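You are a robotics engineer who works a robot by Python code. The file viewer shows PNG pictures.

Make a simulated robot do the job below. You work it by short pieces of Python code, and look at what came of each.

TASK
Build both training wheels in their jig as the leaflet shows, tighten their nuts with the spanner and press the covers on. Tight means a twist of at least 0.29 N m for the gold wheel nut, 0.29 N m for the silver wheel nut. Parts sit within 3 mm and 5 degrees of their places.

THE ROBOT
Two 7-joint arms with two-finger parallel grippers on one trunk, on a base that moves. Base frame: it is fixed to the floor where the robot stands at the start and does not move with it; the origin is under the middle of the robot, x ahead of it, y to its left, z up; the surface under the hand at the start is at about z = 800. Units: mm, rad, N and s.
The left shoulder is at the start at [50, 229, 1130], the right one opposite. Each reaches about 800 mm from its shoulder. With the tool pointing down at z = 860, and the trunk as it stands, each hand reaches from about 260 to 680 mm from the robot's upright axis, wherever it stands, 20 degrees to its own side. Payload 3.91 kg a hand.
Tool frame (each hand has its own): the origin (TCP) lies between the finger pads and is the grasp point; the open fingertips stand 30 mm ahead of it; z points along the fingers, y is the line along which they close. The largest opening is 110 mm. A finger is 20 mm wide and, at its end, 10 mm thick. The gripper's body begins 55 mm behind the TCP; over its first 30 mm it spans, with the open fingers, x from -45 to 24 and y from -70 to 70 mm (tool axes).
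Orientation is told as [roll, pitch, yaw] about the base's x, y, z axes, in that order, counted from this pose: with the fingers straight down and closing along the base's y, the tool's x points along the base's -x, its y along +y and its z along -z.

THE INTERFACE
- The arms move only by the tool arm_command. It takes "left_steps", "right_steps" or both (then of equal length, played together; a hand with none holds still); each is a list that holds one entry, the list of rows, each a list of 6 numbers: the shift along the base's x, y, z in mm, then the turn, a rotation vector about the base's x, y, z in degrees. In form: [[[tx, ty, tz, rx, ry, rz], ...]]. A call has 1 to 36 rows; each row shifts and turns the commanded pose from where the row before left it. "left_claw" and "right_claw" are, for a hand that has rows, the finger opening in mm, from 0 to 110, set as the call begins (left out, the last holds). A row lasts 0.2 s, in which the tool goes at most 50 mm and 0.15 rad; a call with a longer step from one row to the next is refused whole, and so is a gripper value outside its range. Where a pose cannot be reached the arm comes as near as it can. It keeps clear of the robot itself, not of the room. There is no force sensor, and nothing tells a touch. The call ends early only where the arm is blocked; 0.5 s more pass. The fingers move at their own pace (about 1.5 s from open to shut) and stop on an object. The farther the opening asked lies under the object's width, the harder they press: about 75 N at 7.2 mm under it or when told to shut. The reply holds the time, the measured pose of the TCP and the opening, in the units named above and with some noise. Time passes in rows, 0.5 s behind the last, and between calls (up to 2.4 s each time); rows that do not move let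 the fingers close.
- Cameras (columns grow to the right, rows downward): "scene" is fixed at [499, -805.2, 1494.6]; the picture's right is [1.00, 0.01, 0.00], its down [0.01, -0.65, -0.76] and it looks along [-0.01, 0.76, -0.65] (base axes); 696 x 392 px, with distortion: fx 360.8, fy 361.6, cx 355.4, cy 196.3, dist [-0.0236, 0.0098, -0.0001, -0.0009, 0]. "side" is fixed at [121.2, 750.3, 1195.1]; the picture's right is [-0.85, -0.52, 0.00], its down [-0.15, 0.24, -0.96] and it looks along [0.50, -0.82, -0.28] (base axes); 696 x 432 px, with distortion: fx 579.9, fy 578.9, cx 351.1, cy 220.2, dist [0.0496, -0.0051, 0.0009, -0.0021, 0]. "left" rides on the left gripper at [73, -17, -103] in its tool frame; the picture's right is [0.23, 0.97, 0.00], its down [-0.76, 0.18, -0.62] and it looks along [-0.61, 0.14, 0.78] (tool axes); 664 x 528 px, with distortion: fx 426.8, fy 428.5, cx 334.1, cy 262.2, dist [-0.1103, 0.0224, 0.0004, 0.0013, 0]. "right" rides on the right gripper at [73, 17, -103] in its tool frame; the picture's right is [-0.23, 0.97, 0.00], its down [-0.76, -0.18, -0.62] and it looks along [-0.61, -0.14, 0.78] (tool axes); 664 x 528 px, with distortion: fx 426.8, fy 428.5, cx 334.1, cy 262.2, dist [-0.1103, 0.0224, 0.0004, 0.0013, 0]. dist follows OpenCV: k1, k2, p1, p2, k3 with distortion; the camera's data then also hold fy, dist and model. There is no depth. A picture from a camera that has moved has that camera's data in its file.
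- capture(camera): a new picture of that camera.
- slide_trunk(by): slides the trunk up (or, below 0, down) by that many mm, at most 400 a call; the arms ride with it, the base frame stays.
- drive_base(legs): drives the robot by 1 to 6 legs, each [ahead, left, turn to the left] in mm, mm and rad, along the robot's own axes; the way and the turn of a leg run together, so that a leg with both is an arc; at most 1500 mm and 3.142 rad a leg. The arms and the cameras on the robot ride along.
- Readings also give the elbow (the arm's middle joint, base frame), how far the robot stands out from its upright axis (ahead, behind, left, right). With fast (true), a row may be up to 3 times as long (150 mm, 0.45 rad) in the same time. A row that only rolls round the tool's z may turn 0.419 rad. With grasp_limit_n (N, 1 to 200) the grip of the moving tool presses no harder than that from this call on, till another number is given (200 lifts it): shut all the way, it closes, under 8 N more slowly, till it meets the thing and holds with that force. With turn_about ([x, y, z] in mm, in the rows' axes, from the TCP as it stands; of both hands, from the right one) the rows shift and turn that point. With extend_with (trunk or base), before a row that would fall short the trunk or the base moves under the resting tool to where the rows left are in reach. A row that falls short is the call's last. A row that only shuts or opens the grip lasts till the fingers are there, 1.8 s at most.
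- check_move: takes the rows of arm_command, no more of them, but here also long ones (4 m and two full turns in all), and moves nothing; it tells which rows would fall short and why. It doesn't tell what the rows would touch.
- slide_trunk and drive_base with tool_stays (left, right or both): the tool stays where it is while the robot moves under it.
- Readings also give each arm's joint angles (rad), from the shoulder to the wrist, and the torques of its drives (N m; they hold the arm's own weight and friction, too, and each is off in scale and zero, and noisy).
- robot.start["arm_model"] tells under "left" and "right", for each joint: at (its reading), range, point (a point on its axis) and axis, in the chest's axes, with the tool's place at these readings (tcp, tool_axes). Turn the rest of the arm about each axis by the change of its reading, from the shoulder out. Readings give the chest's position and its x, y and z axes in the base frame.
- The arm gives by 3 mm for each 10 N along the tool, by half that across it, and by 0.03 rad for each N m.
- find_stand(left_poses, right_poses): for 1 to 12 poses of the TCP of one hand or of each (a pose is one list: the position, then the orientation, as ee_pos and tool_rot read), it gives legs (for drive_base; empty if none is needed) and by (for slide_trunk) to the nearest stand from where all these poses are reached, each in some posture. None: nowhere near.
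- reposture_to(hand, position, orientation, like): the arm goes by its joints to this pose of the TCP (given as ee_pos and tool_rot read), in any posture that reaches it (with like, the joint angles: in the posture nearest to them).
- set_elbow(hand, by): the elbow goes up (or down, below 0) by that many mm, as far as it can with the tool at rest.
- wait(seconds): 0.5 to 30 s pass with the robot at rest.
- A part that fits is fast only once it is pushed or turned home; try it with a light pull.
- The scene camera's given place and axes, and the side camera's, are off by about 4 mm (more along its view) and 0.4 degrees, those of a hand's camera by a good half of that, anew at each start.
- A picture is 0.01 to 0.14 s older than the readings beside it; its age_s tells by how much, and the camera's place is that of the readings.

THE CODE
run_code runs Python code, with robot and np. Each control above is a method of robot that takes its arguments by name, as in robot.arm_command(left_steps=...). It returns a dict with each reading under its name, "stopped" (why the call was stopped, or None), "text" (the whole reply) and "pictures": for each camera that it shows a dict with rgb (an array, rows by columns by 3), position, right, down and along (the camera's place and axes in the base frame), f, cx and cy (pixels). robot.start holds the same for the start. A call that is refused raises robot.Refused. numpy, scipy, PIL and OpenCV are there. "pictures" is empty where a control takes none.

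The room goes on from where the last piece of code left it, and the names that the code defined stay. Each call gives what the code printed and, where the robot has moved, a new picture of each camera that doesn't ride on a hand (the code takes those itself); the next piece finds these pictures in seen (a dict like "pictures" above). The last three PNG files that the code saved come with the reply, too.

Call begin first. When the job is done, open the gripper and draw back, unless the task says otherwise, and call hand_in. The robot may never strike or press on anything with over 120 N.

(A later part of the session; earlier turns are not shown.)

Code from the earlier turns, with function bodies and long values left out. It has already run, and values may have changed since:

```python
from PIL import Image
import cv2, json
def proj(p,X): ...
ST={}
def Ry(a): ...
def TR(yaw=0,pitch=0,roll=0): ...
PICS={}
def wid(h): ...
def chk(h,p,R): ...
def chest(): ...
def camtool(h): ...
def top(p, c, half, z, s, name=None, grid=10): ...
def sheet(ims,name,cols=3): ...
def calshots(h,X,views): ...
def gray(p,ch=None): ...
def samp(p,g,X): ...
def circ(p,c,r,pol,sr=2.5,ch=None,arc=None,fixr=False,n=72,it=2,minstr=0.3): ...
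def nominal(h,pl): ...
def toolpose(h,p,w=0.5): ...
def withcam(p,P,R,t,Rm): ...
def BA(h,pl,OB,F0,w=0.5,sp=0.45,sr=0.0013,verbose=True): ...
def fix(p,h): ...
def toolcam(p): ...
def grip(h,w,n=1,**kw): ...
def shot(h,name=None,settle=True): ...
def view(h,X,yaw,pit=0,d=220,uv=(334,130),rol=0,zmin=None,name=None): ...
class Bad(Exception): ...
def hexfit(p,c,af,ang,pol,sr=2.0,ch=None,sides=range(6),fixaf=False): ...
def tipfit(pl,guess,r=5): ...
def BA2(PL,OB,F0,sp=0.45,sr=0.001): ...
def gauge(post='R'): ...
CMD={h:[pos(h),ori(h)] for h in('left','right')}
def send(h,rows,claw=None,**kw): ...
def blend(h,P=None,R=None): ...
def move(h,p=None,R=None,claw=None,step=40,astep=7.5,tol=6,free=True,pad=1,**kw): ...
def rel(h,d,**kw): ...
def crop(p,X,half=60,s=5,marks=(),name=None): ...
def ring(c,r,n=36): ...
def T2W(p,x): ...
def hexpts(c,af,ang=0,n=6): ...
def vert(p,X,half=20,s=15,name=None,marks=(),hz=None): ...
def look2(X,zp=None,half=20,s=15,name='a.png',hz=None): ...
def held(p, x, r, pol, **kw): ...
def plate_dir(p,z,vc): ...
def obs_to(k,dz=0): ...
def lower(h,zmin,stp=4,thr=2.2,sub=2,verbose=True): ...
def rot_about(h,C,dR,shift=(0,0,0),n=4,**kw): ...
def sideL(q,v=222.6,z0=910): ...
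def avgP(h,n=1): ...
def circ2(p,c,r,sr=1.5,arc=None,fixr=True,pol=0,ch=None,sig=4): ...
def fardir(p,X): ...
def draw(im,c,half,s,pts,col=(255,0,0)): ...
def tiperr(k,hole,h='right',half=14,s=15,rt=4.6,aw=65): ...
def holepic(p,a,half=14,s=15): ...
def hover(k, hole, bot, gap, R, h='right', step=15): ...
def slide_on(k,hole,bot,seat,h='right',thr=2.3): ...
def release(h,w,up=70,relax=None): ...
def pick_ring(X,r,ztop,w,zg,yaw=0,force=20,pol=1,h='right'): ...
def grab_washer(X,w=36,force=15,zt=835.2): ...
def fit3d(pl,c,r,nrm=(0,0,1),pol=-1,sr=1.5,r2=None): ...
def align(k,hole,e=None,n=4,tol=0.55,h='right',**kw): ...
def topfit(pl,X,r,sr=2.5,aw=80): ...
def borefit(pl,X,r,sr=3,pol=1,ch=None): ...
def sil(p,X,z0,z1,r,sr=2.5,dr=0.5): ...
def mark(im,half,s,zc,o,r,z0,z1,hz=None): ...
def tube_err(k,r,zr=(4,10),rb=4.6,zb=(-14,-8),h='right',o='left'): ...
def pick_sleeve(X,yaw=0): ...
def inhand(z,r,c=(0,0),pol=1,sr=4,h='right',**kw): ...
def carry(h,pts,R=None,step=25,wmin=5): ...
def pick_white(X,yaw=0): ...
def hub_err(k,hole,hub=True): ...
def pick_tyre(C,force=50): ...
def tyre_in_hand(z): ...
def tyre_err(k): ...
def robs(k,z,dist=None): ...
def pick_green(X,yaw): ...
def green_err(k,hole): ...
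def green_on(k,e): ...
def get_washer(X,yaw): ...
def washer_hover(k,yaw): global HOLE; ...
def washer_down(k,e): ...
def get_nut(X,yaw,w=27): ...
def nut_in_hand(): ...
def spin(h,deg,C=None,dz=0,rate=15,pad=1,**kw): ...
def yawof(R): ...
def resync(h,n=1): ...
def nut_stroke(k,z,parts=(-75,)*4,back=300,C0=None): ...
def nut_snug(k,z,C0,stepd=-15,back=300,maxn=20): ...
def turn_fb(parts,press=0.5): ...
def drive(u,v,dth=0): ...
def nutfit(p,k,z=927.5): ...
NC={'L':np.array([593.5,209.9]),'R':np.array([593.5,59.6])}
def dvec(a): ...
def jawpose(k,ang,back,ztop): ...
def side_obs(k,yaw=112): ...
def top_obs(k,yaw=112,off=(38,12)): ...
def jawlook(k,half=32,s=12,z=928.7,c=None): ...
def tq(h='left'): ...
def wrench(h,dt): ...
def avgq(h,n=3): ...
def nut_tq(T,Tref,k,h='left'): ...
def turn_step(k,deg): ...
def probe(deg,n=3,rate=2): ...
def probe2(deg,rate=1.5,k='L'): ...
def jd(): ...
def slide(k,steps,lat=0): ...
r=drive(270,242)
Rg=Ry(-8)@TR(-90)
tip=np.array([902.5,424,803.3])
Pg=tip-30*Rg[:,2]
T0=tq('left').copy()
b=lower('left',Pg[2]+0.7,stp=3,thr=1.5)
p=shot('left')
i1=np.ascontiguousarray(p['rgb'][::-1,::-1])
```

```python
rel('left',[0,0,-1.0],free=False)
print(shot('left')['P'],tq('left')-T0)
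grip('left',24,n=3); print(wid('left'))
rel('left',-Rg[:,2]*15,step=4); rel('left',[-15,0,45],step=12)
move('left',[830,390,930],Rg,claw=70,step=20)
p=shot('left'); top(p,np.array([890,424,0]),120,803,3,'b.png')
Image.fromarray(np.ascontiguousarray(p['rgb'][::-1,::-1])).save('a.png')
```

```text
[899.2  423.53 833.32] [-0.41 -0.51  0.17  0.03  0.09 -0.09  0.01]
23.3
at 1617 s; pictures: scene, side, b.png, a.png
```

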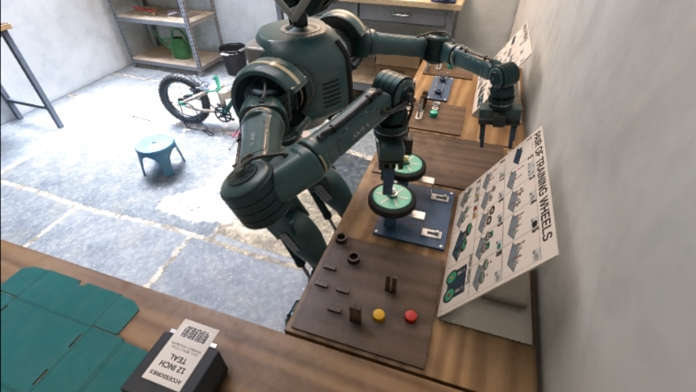

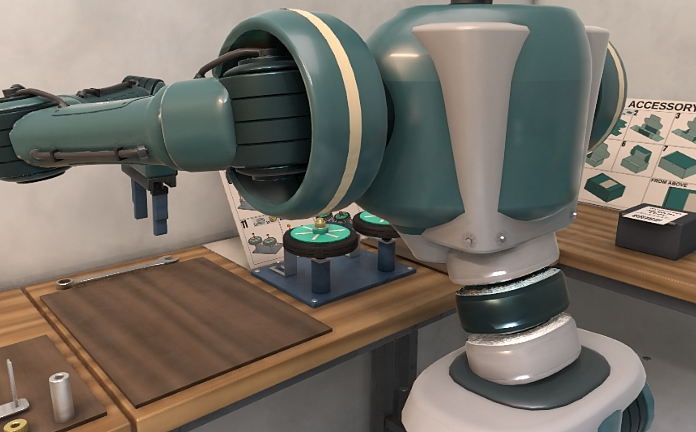

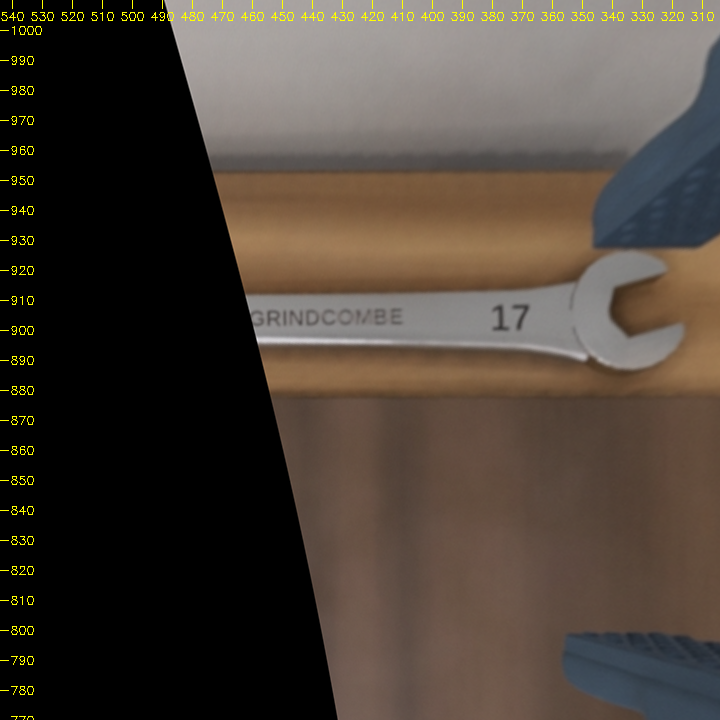

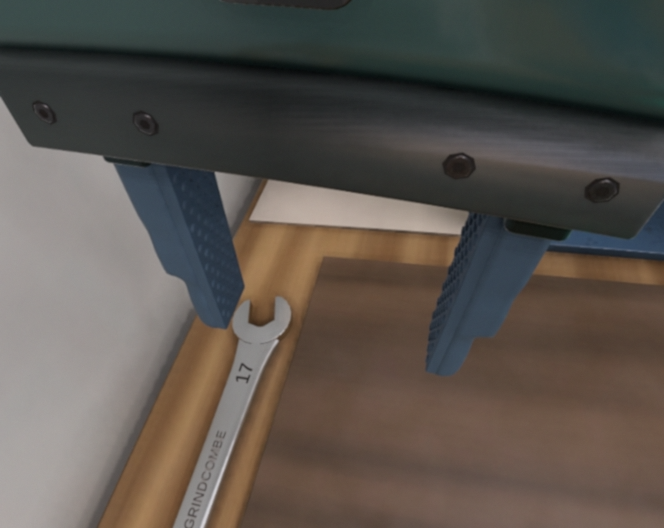

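```python
move('left',[680,430,1020],TR(-60),step=25)
r=drive(150,242); r=drive(150,106); print(CMD['left'][0],CMD['right'][0])
q=view('right',np.array([672,-203,815.]),10,-5,d=210,uv=(334,150),zmin=915)
print(CMD['right'][0],wid('right'))
grip('right',90,n=3); q=shot('right',name='cov0')
Image.fromarray(np.ascontiguousarray(q['rgb'][::-1,::-1])).save('a.png')
top(q,np.array([672,-203,0]),65,820,6,'b.png')
```

```text
base [150.1 241.3  -0. ] None
base [151.9 110.8   0. ] None
[ 567.06  298.32 1017.56] [ 480.56 -149.42 1029.88]
move err right [-2.58 -1.82  2.1 ] [ 0.3  -0.05 -0.02]
[ 652.76 -204.92  915.7 ] 39.6
at 1629 s; pictures: scene, side, a.png, b.png
```

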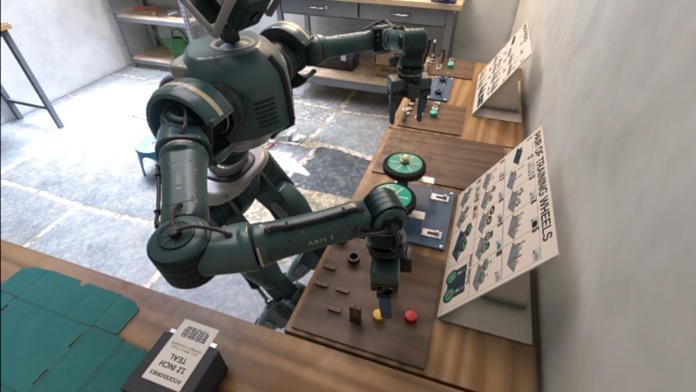

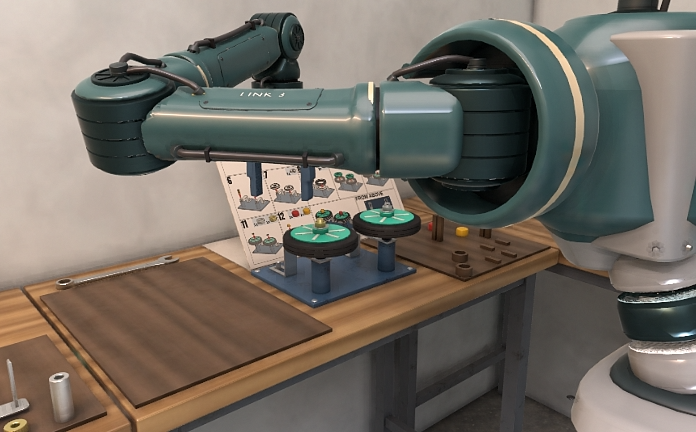

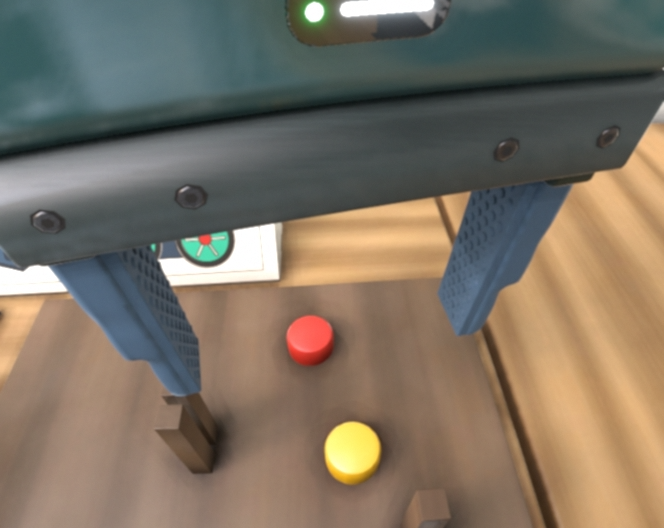

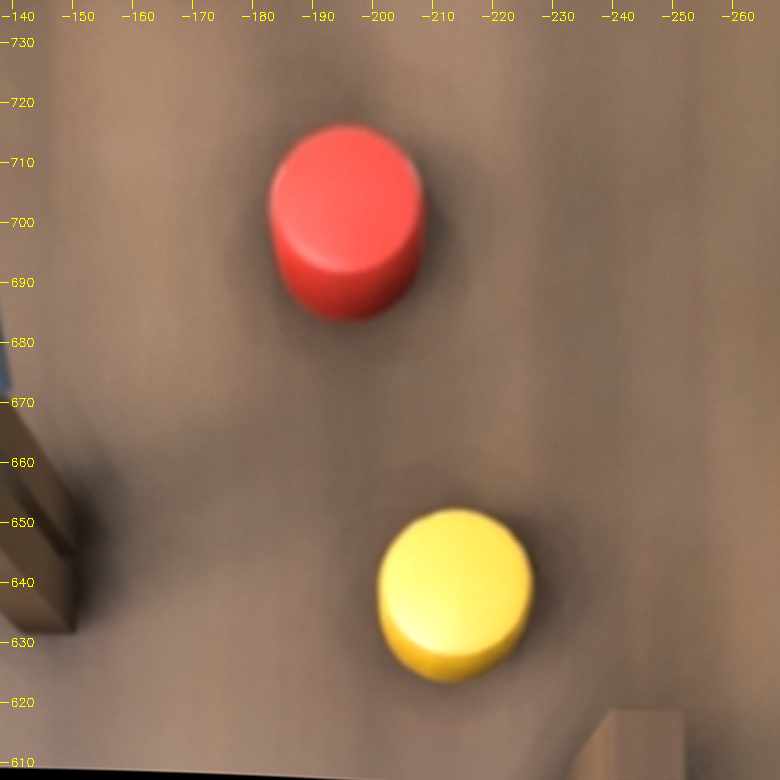

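```python
move('right',[620,-150,1000],TR(0,0),step=25)
def spokes(q,k,z=909.3):
    im=q['rgb'].astype('f4'); th=np.radians(np.arange(0,360,0.5)); rr=np.arange(22,38,1.)
    X=np.array([*NC[k],z])+rr[None,:,None]*np.c_[np.cos(th),np.sin(th),0*th][:,None,:]
    red=samp(q,im[...,0],X)[0]; gr=samp(q,im[...,1],X)[0]
    w=((red>0.85*gr)&(gr>110)).mean(1); c=(w*np.exp(6j*th)).sum(); return np.degrees(np.angle(c))/6%60,abs(c)/w.sum()
ims=[]
for k in 'RL':
    move('right',[NC[k][0]+45,NC[k][1]-5,1010],TR(0,0),claw=100,step=25)
    q=shot('right',name='w'+k); ims.append(top(q,np.array([*NC[k],0]),70,909.3,5)); print(k,spokes(q,k))
sheet(ims,'a.png',2)
Image.fromarray(np.ascontiguousarray(q['rgb'][::-1,::-1])).save('b.png')
```

```text
move err right [-2.14  0.95  2.8 ] [-0.29  0.11 -0.01]
R (np.float64(56.01617385541742), np.float64(0.41856199075379114))
L (np.float64(0.956446091805843), np.float64(0.4784107754032462))
at 1636 s; pictures: scene, side, a.png, b.png
```

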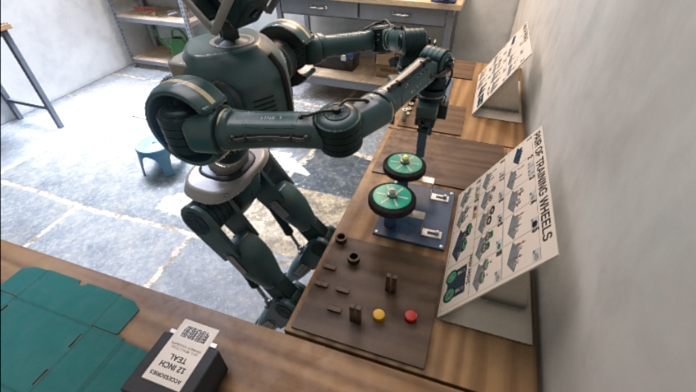

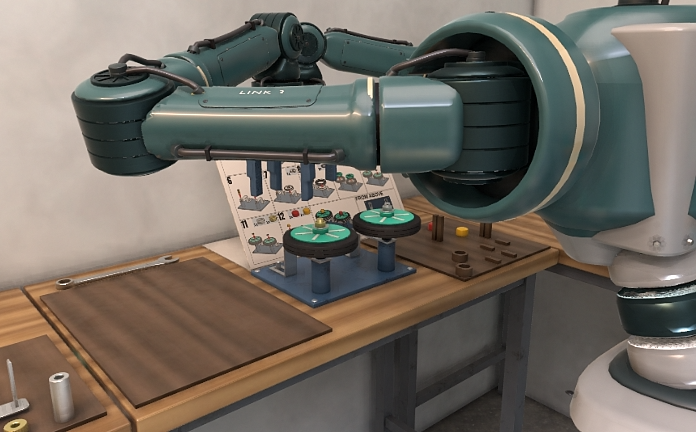

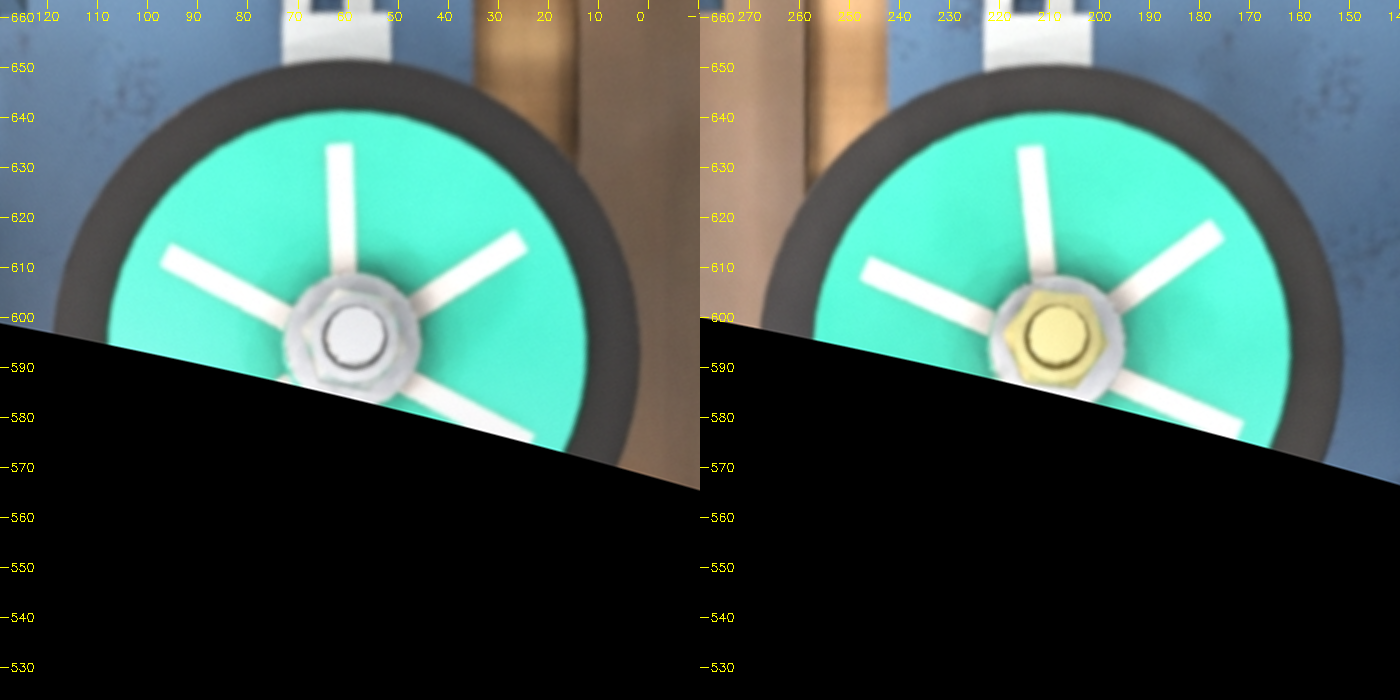

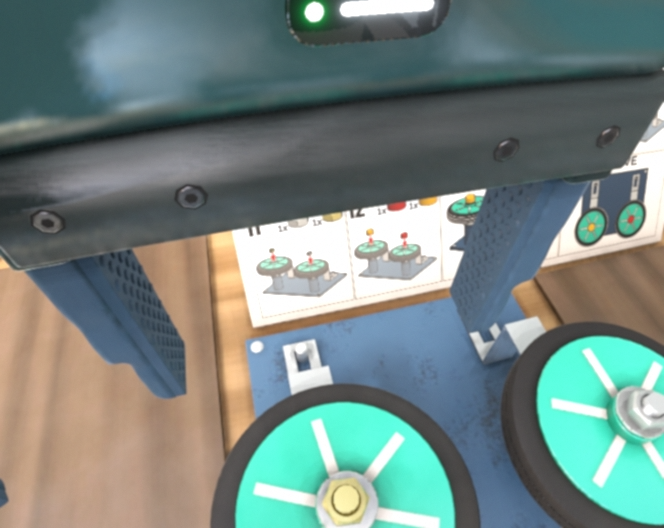

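```python
def hubgrip(k,yaw):
    R=TR(yaw); C=np.array([*NC[k],0.])
    move('right',C+[0,0,985],R,claw=45,step=20)
    for i in range(2):
        p=shot('right'); e=p['P']-(C+[0,0,985]); 
    print('off',e)
    move('right',C+[0,0,950]-[e[0],e[1],0],R,step=8,claw=34,free=False)
    p=shot('right'); e=p['P']-(C+[0,0,950]); print('off',e)
    rel('right',[-e[0],-e[1],-e[2]-8.5],step=3,free=False)
    p=shot('right'); print('at',p['P']); return p
p=hubgrip('R',-14)
i0=top(p,np.array([*NC['R'],0]),45,909.3,7); i1=np.ascontiguousarray(p['rgb'][::-1,::-1])
sheet([i0,i1],'a.png',2)
```

```text
off [ 0.12 -0.94 -0.21]
off [0.16 0.12 0.78]
at [594.01  60.37 940.44]
at 1644 s; pictures: scene, side, a.png
```

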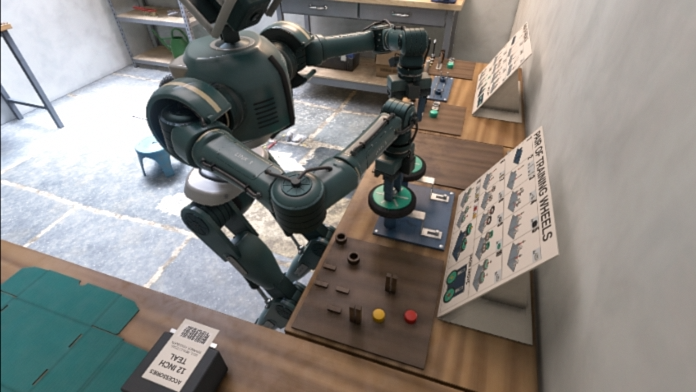

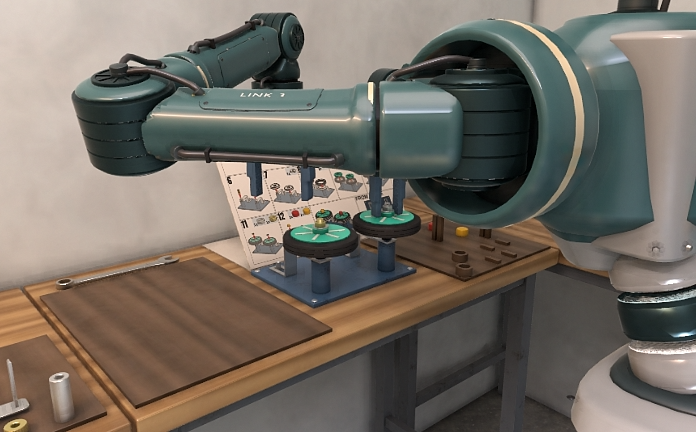

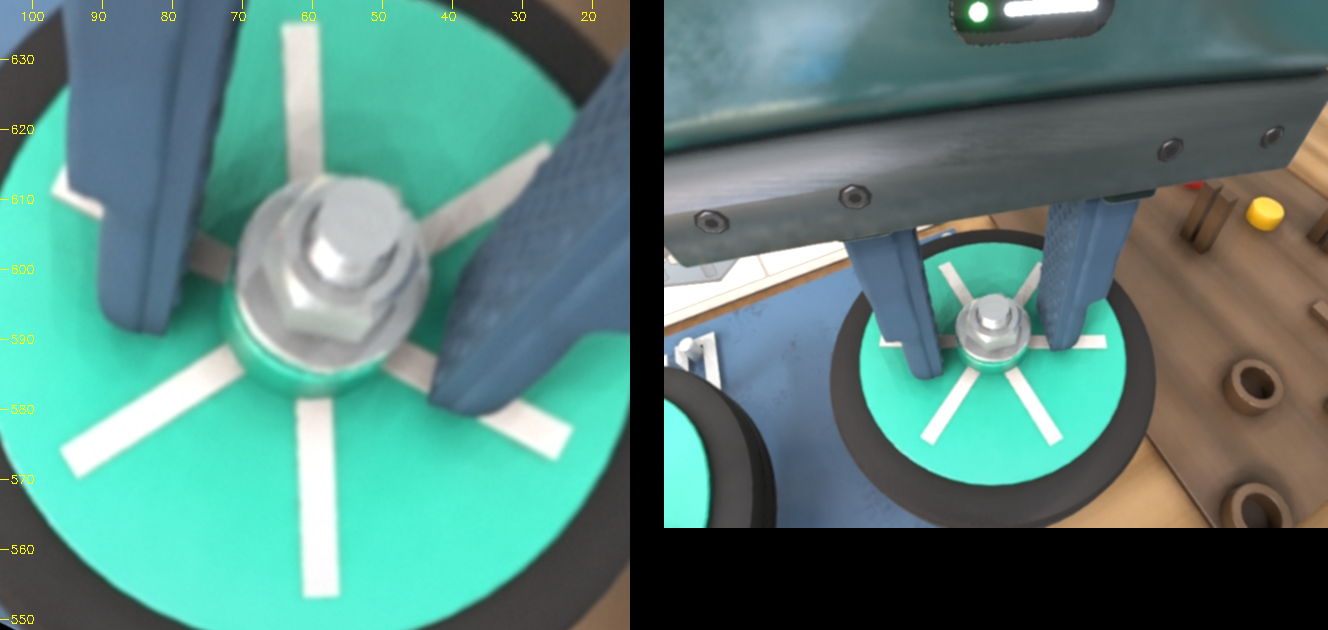

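```python
rel('right',[0,-0.4,0.6],free=False)
grip('right',0,n=8,grasp_limit_n=4); print(wid('right'))
p=shot('right'); ims=[top(p,np.array([*NC['R'],0]),45,909.3,6),top(p,np.array([*NC['R'],0]),18,923,15)]; T1=tq('right').copy()
spin('right',10,C=CMD['right'][0][:2],rate=2.5)
T2=tq('right').copy()
p=shot('right'); ims+=[top(p,np.array([*NC['R'],0]),45,909.3,6),top(p,np.array([*NC['R'],0]),18,923,15)]
print(T2-T1,tq('right')-T1,wid('right'),p['P'])
sheet(ims,'a.png',2)
```

```text
24.8
[ 0.21 -0.16 -0.17  0.17 -0.03 -0.15 -0.13] [-0.09 -0.08  0.05  0.11  0.02 -0.11 -0.04] 25.1 [593.41  59.6  941.65]
at 1649 s; pictures: scene, side, a.png
```

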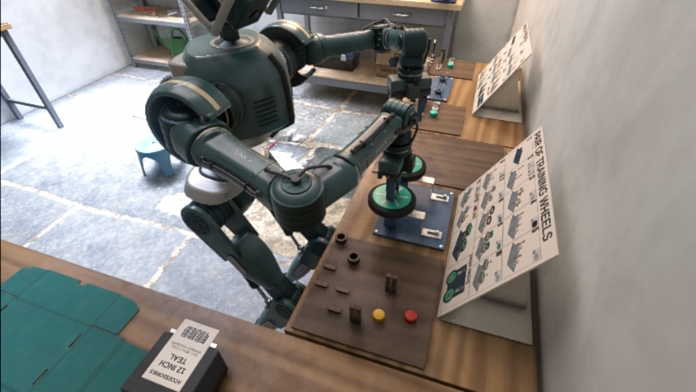

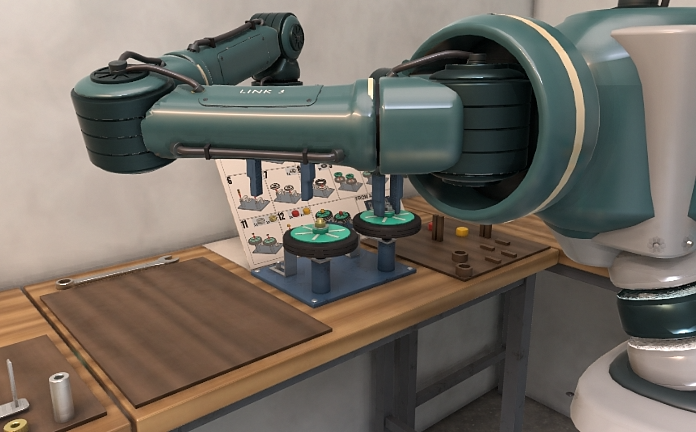

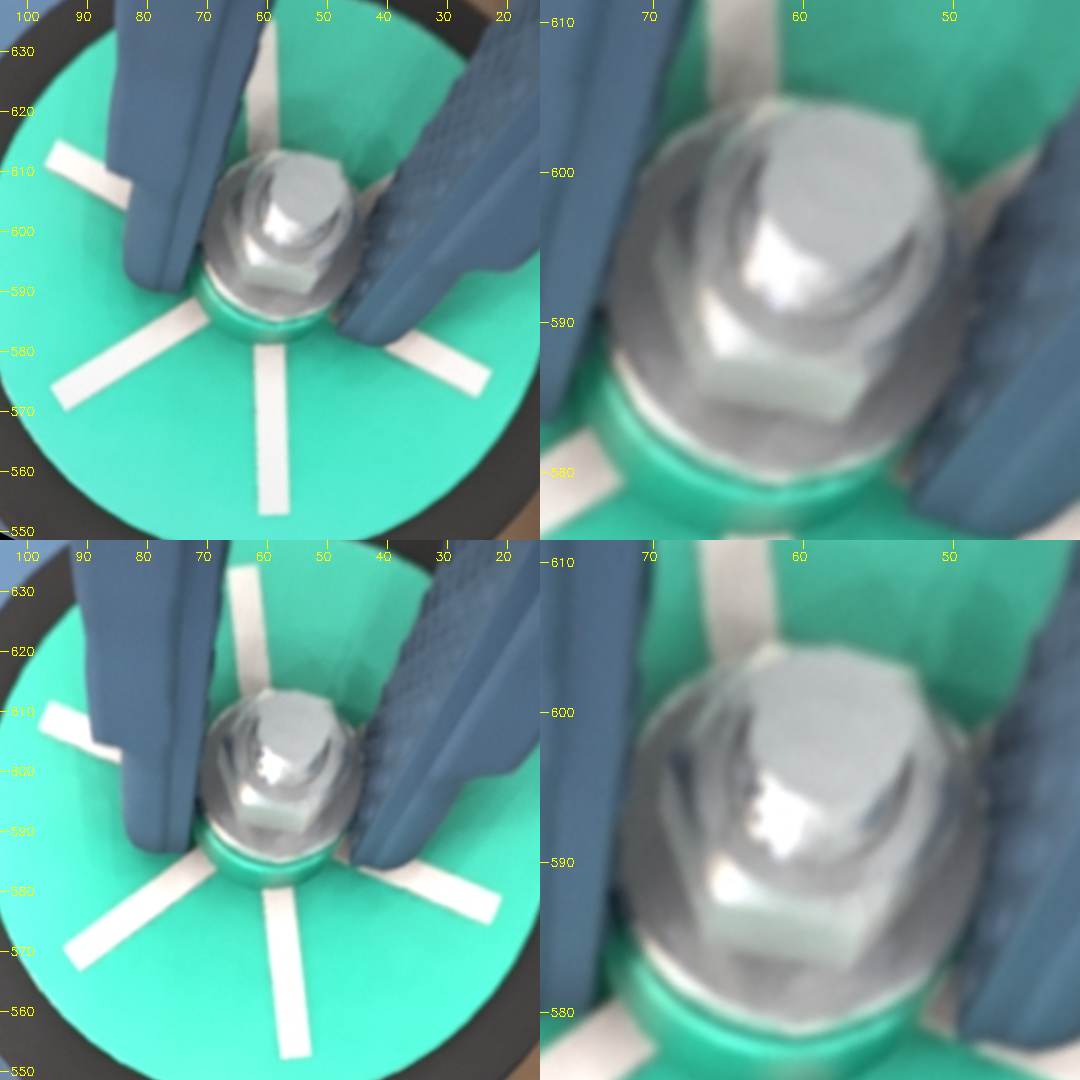

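```python
spin('right',-12,C=CMD['right'][0][:2],rate=2.5)
print(tq('right')-T1)
grip('right',40,n=3,grasp_limit_n=20); rel('right',[0,0,45],step=8)
k='R'
move('right',[NC[k][0]+45,NC[k][1]-5,1010],TR(0,0),claw=100,step=25)
q=shot('right',name='wR2')
sheet([top(PICS['wR'],np.array([*NC[k],0]),16,926,16),top(q,np.array([*NC[k],0]),16,926,16),top(PICS['wR'],np.array([*NC[k],0])+[15,0,0],42,909.3,6),top(q,np.array([*NC[k],0])+[15,0,0],42,909.3,6)],'a.png',2)
```

```text
[-0.11  0.31  0.34 -0.03  0.03  0.15  0.04]
at 1654 s; pictures: scene, side, a.png
```

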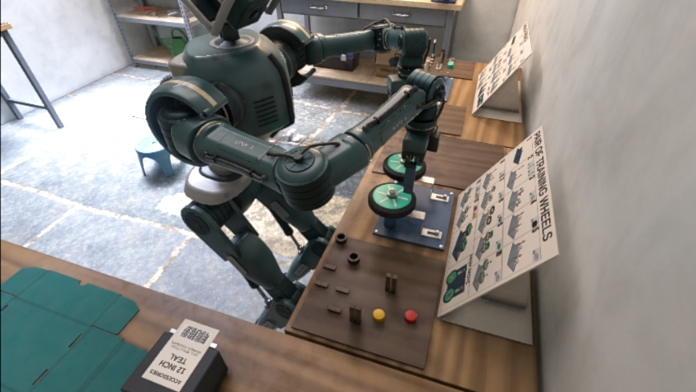

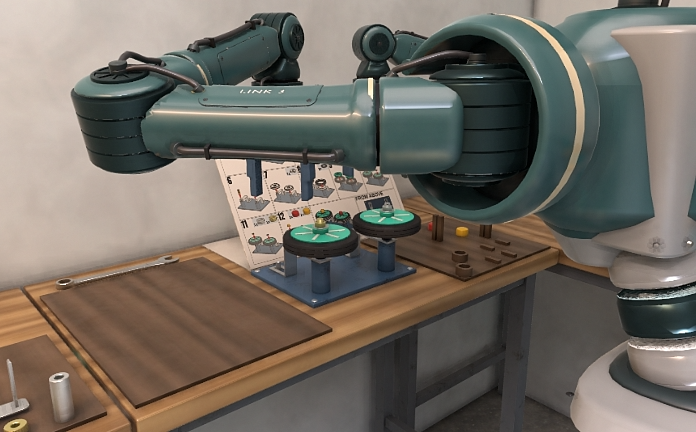

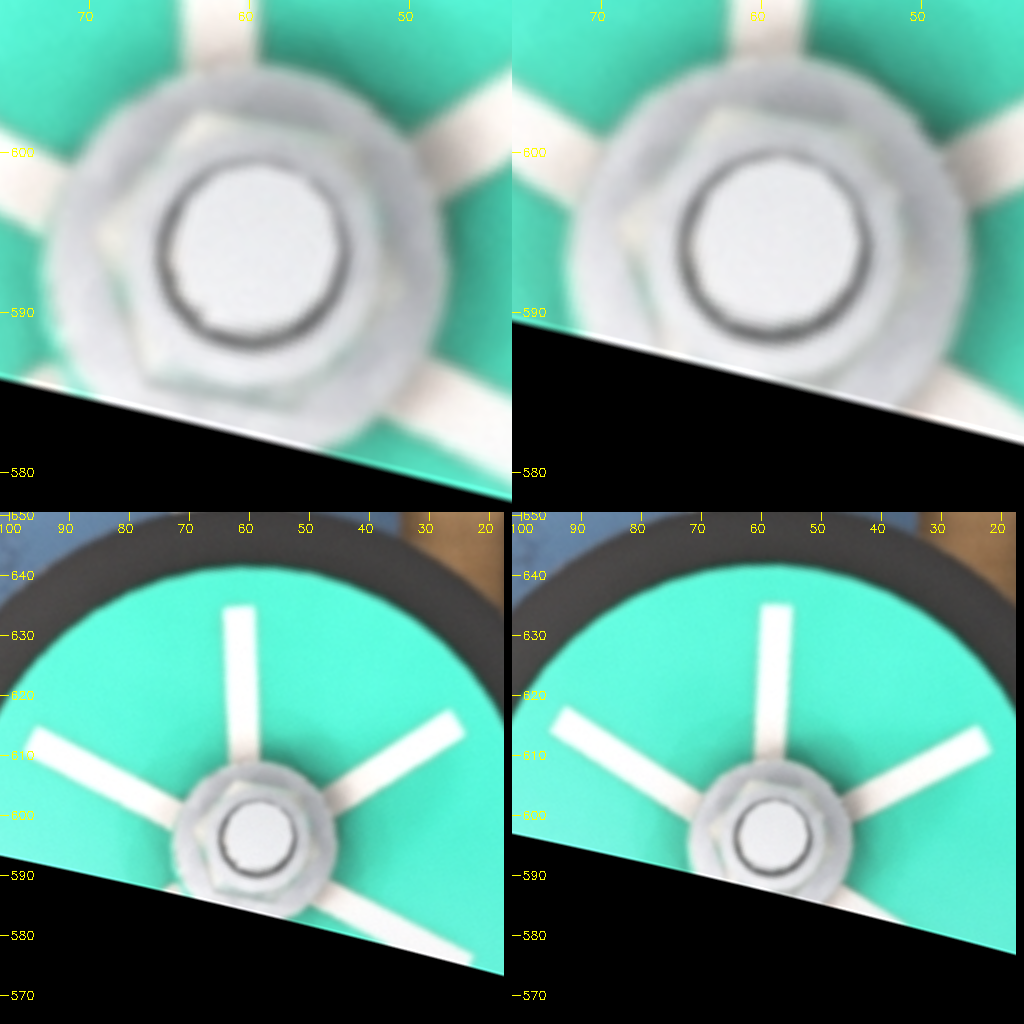

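```python
def spokes(q,k,z=909.3):
    im=q['rgb'].astype('f4'); th=np.radians(np.arange(0,360,0.25)); rr=np.arange(24,38,1.)
    X=np.array([*NC[k],z])+rr[None,:,None]*np.c_[np.cos(th),np.sin(th),0*th][:,None,:]
    uv=proj(q,X.reshape(-1,3)).reshape(len(th),len(rr),2); ok=(uv[...,0]>2)&(uv[...,0]<660)&(uv[...,1]>2)&(uv[...,1]<525)
    red=samp(q,im[...,0],X)[0]; gr=samp(q,im[...,1],X)[0]
    w=((red>0.88*gr)&(gr>150)&ok).mean(1); c=(w*np.exp(6j*th)).sum(); return round(np.degrees(np.angle(c))/6%60,1),round(abs(c)/w.sum(),2)
print([spokes(PICS[n_],n_[1]) for n_ in ('wR','wR2','wL')])
def align(k,yaw):
    p=hubgrip(k,yaw); rel('right',[0,0,0.5],free=False)
    grip('right',0,n=8,grasp_limit_n=6); z0=shot('right',settle=False)['P'][2]
    for i in range(7):
        p=shot('right'); a,c=spokes(p,k); need=(a-30+3)%60-3
        print('spokes',a,c,'need',round(need,1),'P',p['P'],wid('right'))
        if need<1.2 or c<0.8: break
        dz=float(np.clip(z0-p['P'][2],-1,0.3))
        spin('right',-min(need,15),C=CMD['right'][0][:2],rate=2.5,dz=dz*0.5)
    im=top(p,np.array([*NC[k],0]),45,909.3,6)
    grip('right',40,n=3,grasp_limit_n=20); rel('right',[0,0,45],step=8)
    return im
Image.fromarray(align('R',25)).save('a.png')
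```

```text
[(np.float64(3.0), np.float64(0.97)), (np.float64(57.1), np.float64(0.97)), (np.float64(6.0), np.float64(0.97))]
off [0.03 0.1  0.28]
off [-1.   -0.1   0.19]
at [594.01  60.42 941.84]
spokes 57.0 0.96 need 27.0 P [594.17  60.08 941.75] 24.7
spokes 42.9 0.96 need 12.9 P [594.63  59.84 942.02] 25.4
spokes 32.0 0.96 need 2.0 P [595.36  59.97 942.14] 25.4
spokes 30.3 0.96 need 0.3 P [594.4   58.76 941.92] 25.4
at 1672 s; pictures: scene, side, a.png
```

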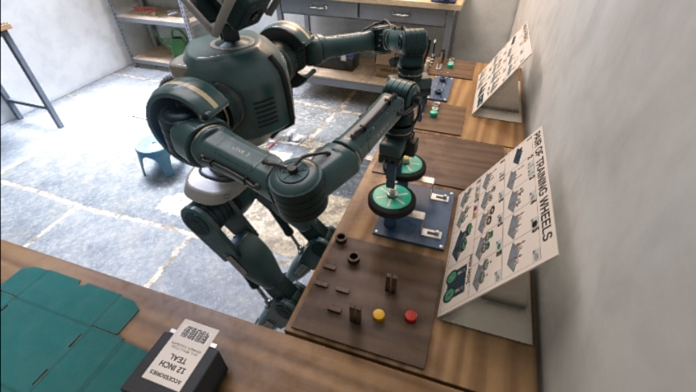

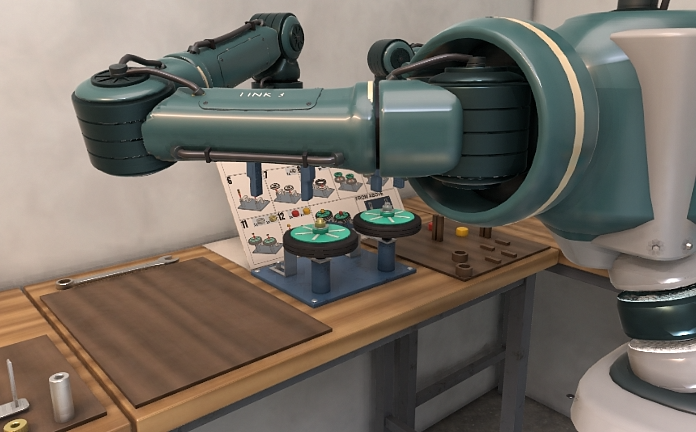

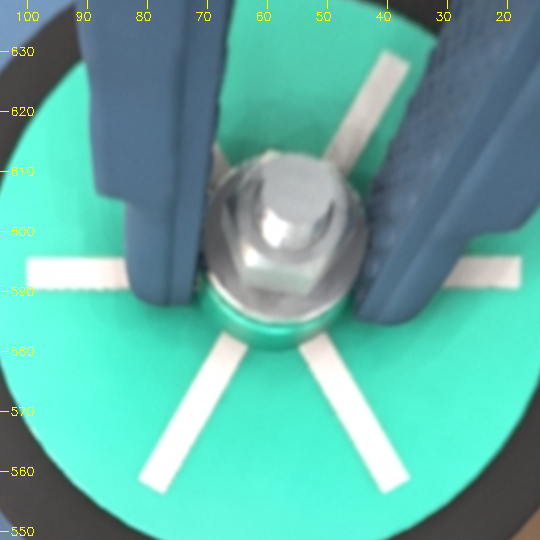

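```python
move('left',[500,400,1030],TR(-30),step=25)
move('right',[593,130,1000],TR(40),step=25)
Image.fromarray(align('L',45)).save('a.png')
```

```text
off [-0.13  1.75 -0.11]
off [-0.4  -1.64  0.84]
at [594.39 209.92 941.23]
spokes 7.3 0.96 need 37.3 P [594.12 210.11 941.43] 24.0
spokes 0.4 0.95 need 30.4 P [594.36 210.23 941.09] 25.3
spokes 50.6 0.94 need 20.6 P [593.97 209.07 941.44] 25.4
spokes 35.1 0.95 need 5.1 P [594.03 210.28 941.09] 24.9
spokes 30.1 0.96 need 0.1 P [593.96 209.82 941.67] 24.9
at 1697 s; pictures: scene, side, a.png
```

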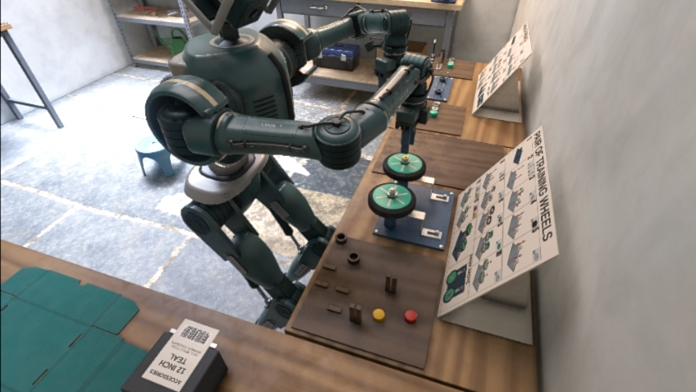

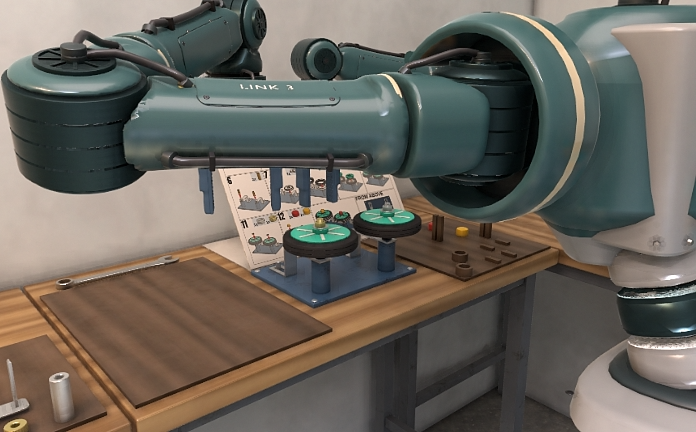

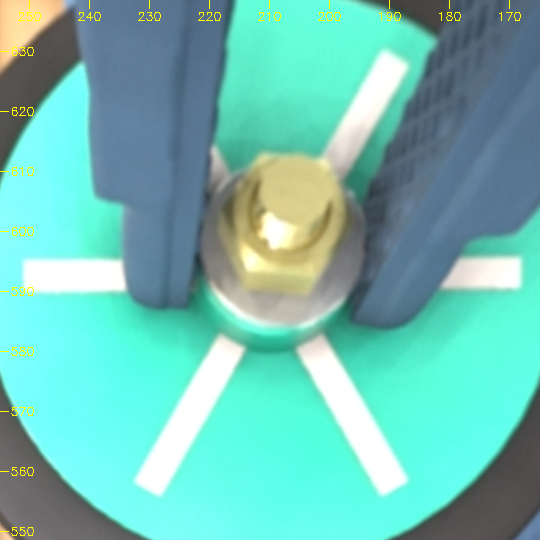

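```python
move('right',[640,60,1000],TR(0,-10),claw=100,step=25)
move('right',[690,-40,960],TR(0,-30),step=20)
q=shot('right'); im=np.ascontiguousarray(q['rgb'][::-1,::-1]); Image.fromarray(cv2.resize(im[180:528],None,fx=2.5,fy=2.5,interpolation=cv2.INTER_CUBIC)).save('a.png')
move('right',[660,-150,960],TR(0,-5),step=20)
move('right',[668,-205,905],TR(10,0),step=15); q1=shot('right',name='cov1')
move('right',[668,-190,905],TR(80,0),step=15); q2=shot('right',name='cov2')
sheet([top(q1,np.array([672,-203,0]),55,820,7),top(q2,np.array([672,-203,0]),55,820,7)],'b.png',2)
```

```text
move err right [ 3.88  0.14 -1.4 ] [-0.2   0.15 -0.07]
at 1708 s; pictures: scene, side, a.png, b.png
```

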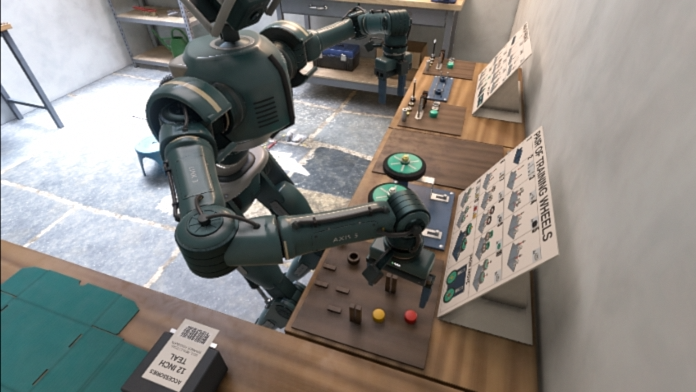

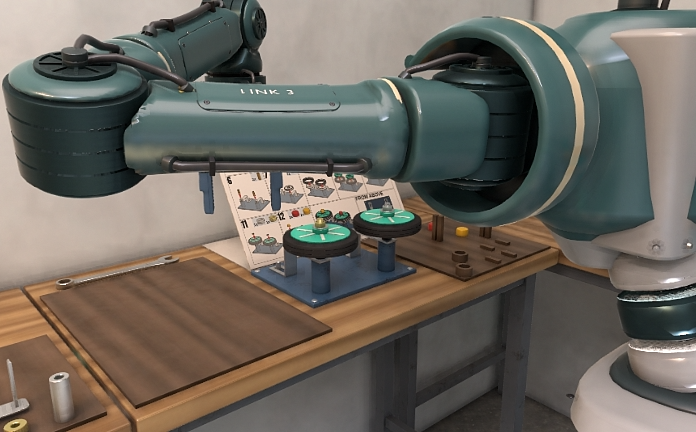

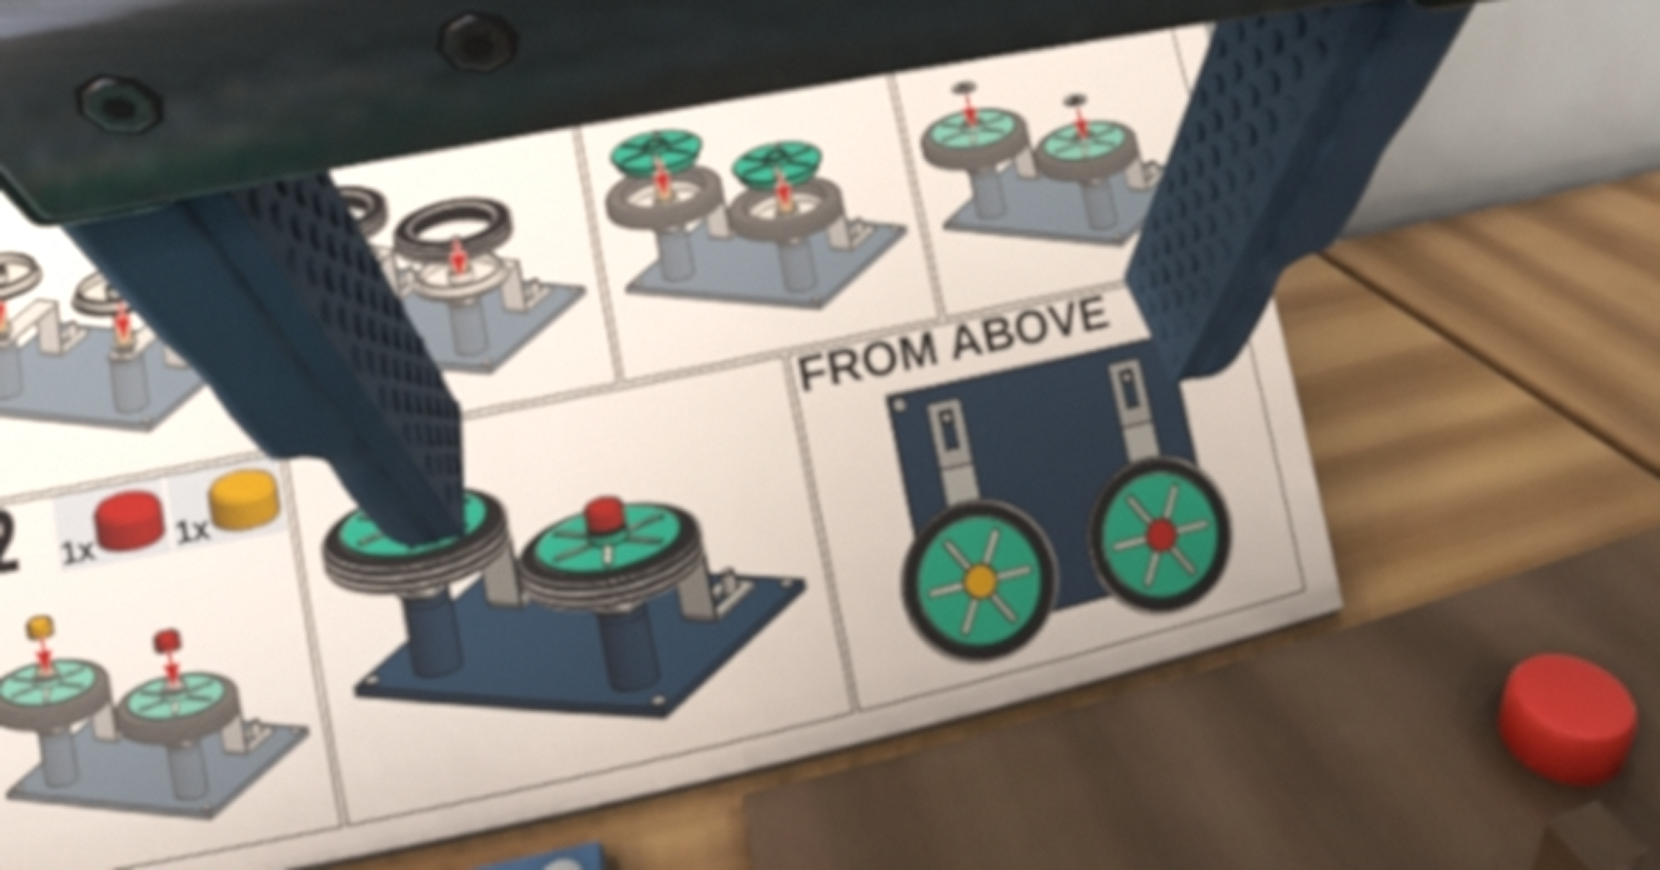

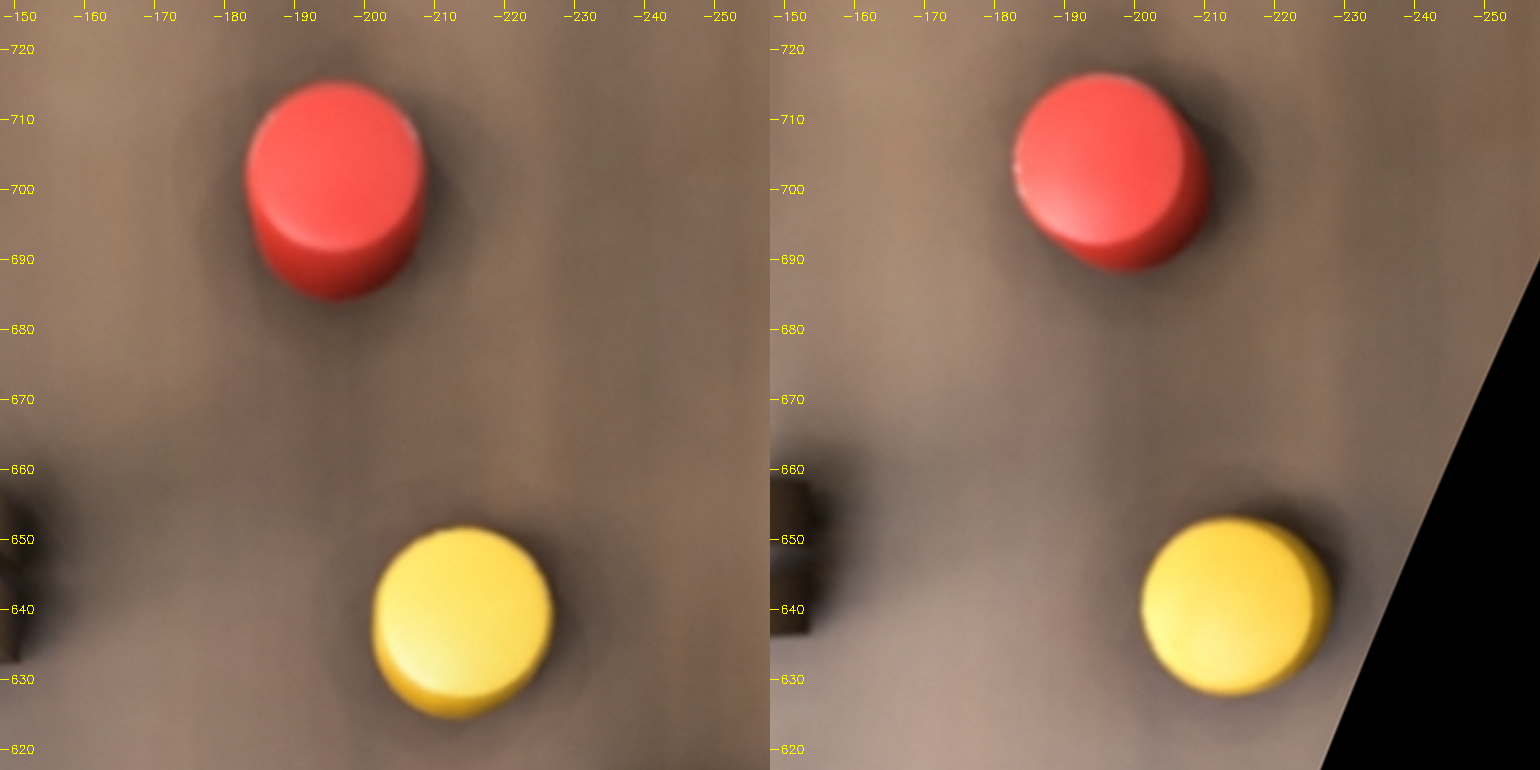

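```python
COV={}
for nm,c in (('Y',(640,-213.7)),('Rd',(703.8,-195.5))):
    rs=[]
    for q in (PICS['cov0'],q1,q2):
        fd=fardir(q,np.array([*c,820.])); a=circ2(q,[*c,819.3],12.7,1.8,arc=[(fd-80,fd+80)],fixr=False); b=circ2(q,[*c,806],12.7,2.2,arc=[(fd+180-70,fd+180+70)],fixr=False); print(nm,a,b); rs+= [a['c'][:2],b['c'][:2]]
    COV[nm]=np.mean(rs[2:],0)
print(COV)
def cover_down(nm,yaw):
    R=TR(yaw); C=np.array([*COV[nm],0.])
    move('right',C+[0,0,905],R,claw=42,step=20); move('right',C+[0,0,862],R,step=12)
    p=shot('right'); e=p['P']-(C+[0,0,862]); print('off',e)
    move('right',C+[0,0,838.8]-e*0.7,R,step=6,free=False)
    p=shot('right'); print(p['P']); 
    a=circ2(toolcam(p),[0,0,p['P'][2]-820],12.0,3); print(a)
    return p,a
p,a=cover_down('Y',10)
sheet([holepic(p,a,25,10),np.ascontiguousarray(p['rgb'][::-1,::-1])],'a.png',2)
```

```text
Y {'c': array([ 639.55, -213.95,  819.3 ]), 'r': np.float64(12.75), 'score': np.float32(4.5376387)} {'c': array([ 639.75, -213.4 ,  806.  ]), 'r': np.float64(12.25), 'score': np.float32(2.427546)}
Y {'c': array([ 639.1 , -214.15,  819.3 ]), 'r': np.float64(12.7), 'score': np.float32(4.393316)} {'c': array([ 639.4 , -213.45,  806.  ]), 'r': np.float64(12.2), 'score': np.float32(2.7308948)}
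Y {'c': array([ 640.45, -213.55,  819.3 ]), 'r': np.float64(12.6), 'score': np.float32(4.244724)} {'c': array([ 641.7, -212.8,  806. ]), 'r': np.float64(12.2), 'score': np.float32(2.2578483)}
Rd {'c': array([ 703.5 , -195.75,  819.3 ]), 'r': np.float64(12.799999999999999), 'score': np.float32(2.5104332)} {'c': array([ 704.6 , -195.55,  806.  ]), 'r': np.float64(12.899999999999999), 'score': np.float32(1.5370046)}
Rd {'c': array([ 702.65, -195.9 ,  819.3 ]), 'r': np.float64(12.85), 'score': np.float32(2.6049998)} {'c': array([ 703.85, -195.75,  806.  ]), 'r': np.float64(12.899999999999999), 'score': np.float32(1.5518345)}
Rd {'c': array([ 704.  , -195.25,  819.3 ]), 'r': np.float64(12.75), 'score': np.float32(2.929064)} {'c': array([ 704.3 , -194.85,  806.  ]), 'r': np.float64(12.5), 'score': np.float32(1.4148949)}
{'Y': array([ 640.16, -213.49]), 'Rd': array([ 703.7 , -195.44])}
off [-0.11 -0.07 -0.1 ]
[ 641.36 -213.99  837.3 ]
{'c': array([ 1.45,  0.5 , 17.3 ]), 'r': 12.0, 'score': np.float32(3.2964058)}
at 1714 s; pictures: scene, side, a.png
```

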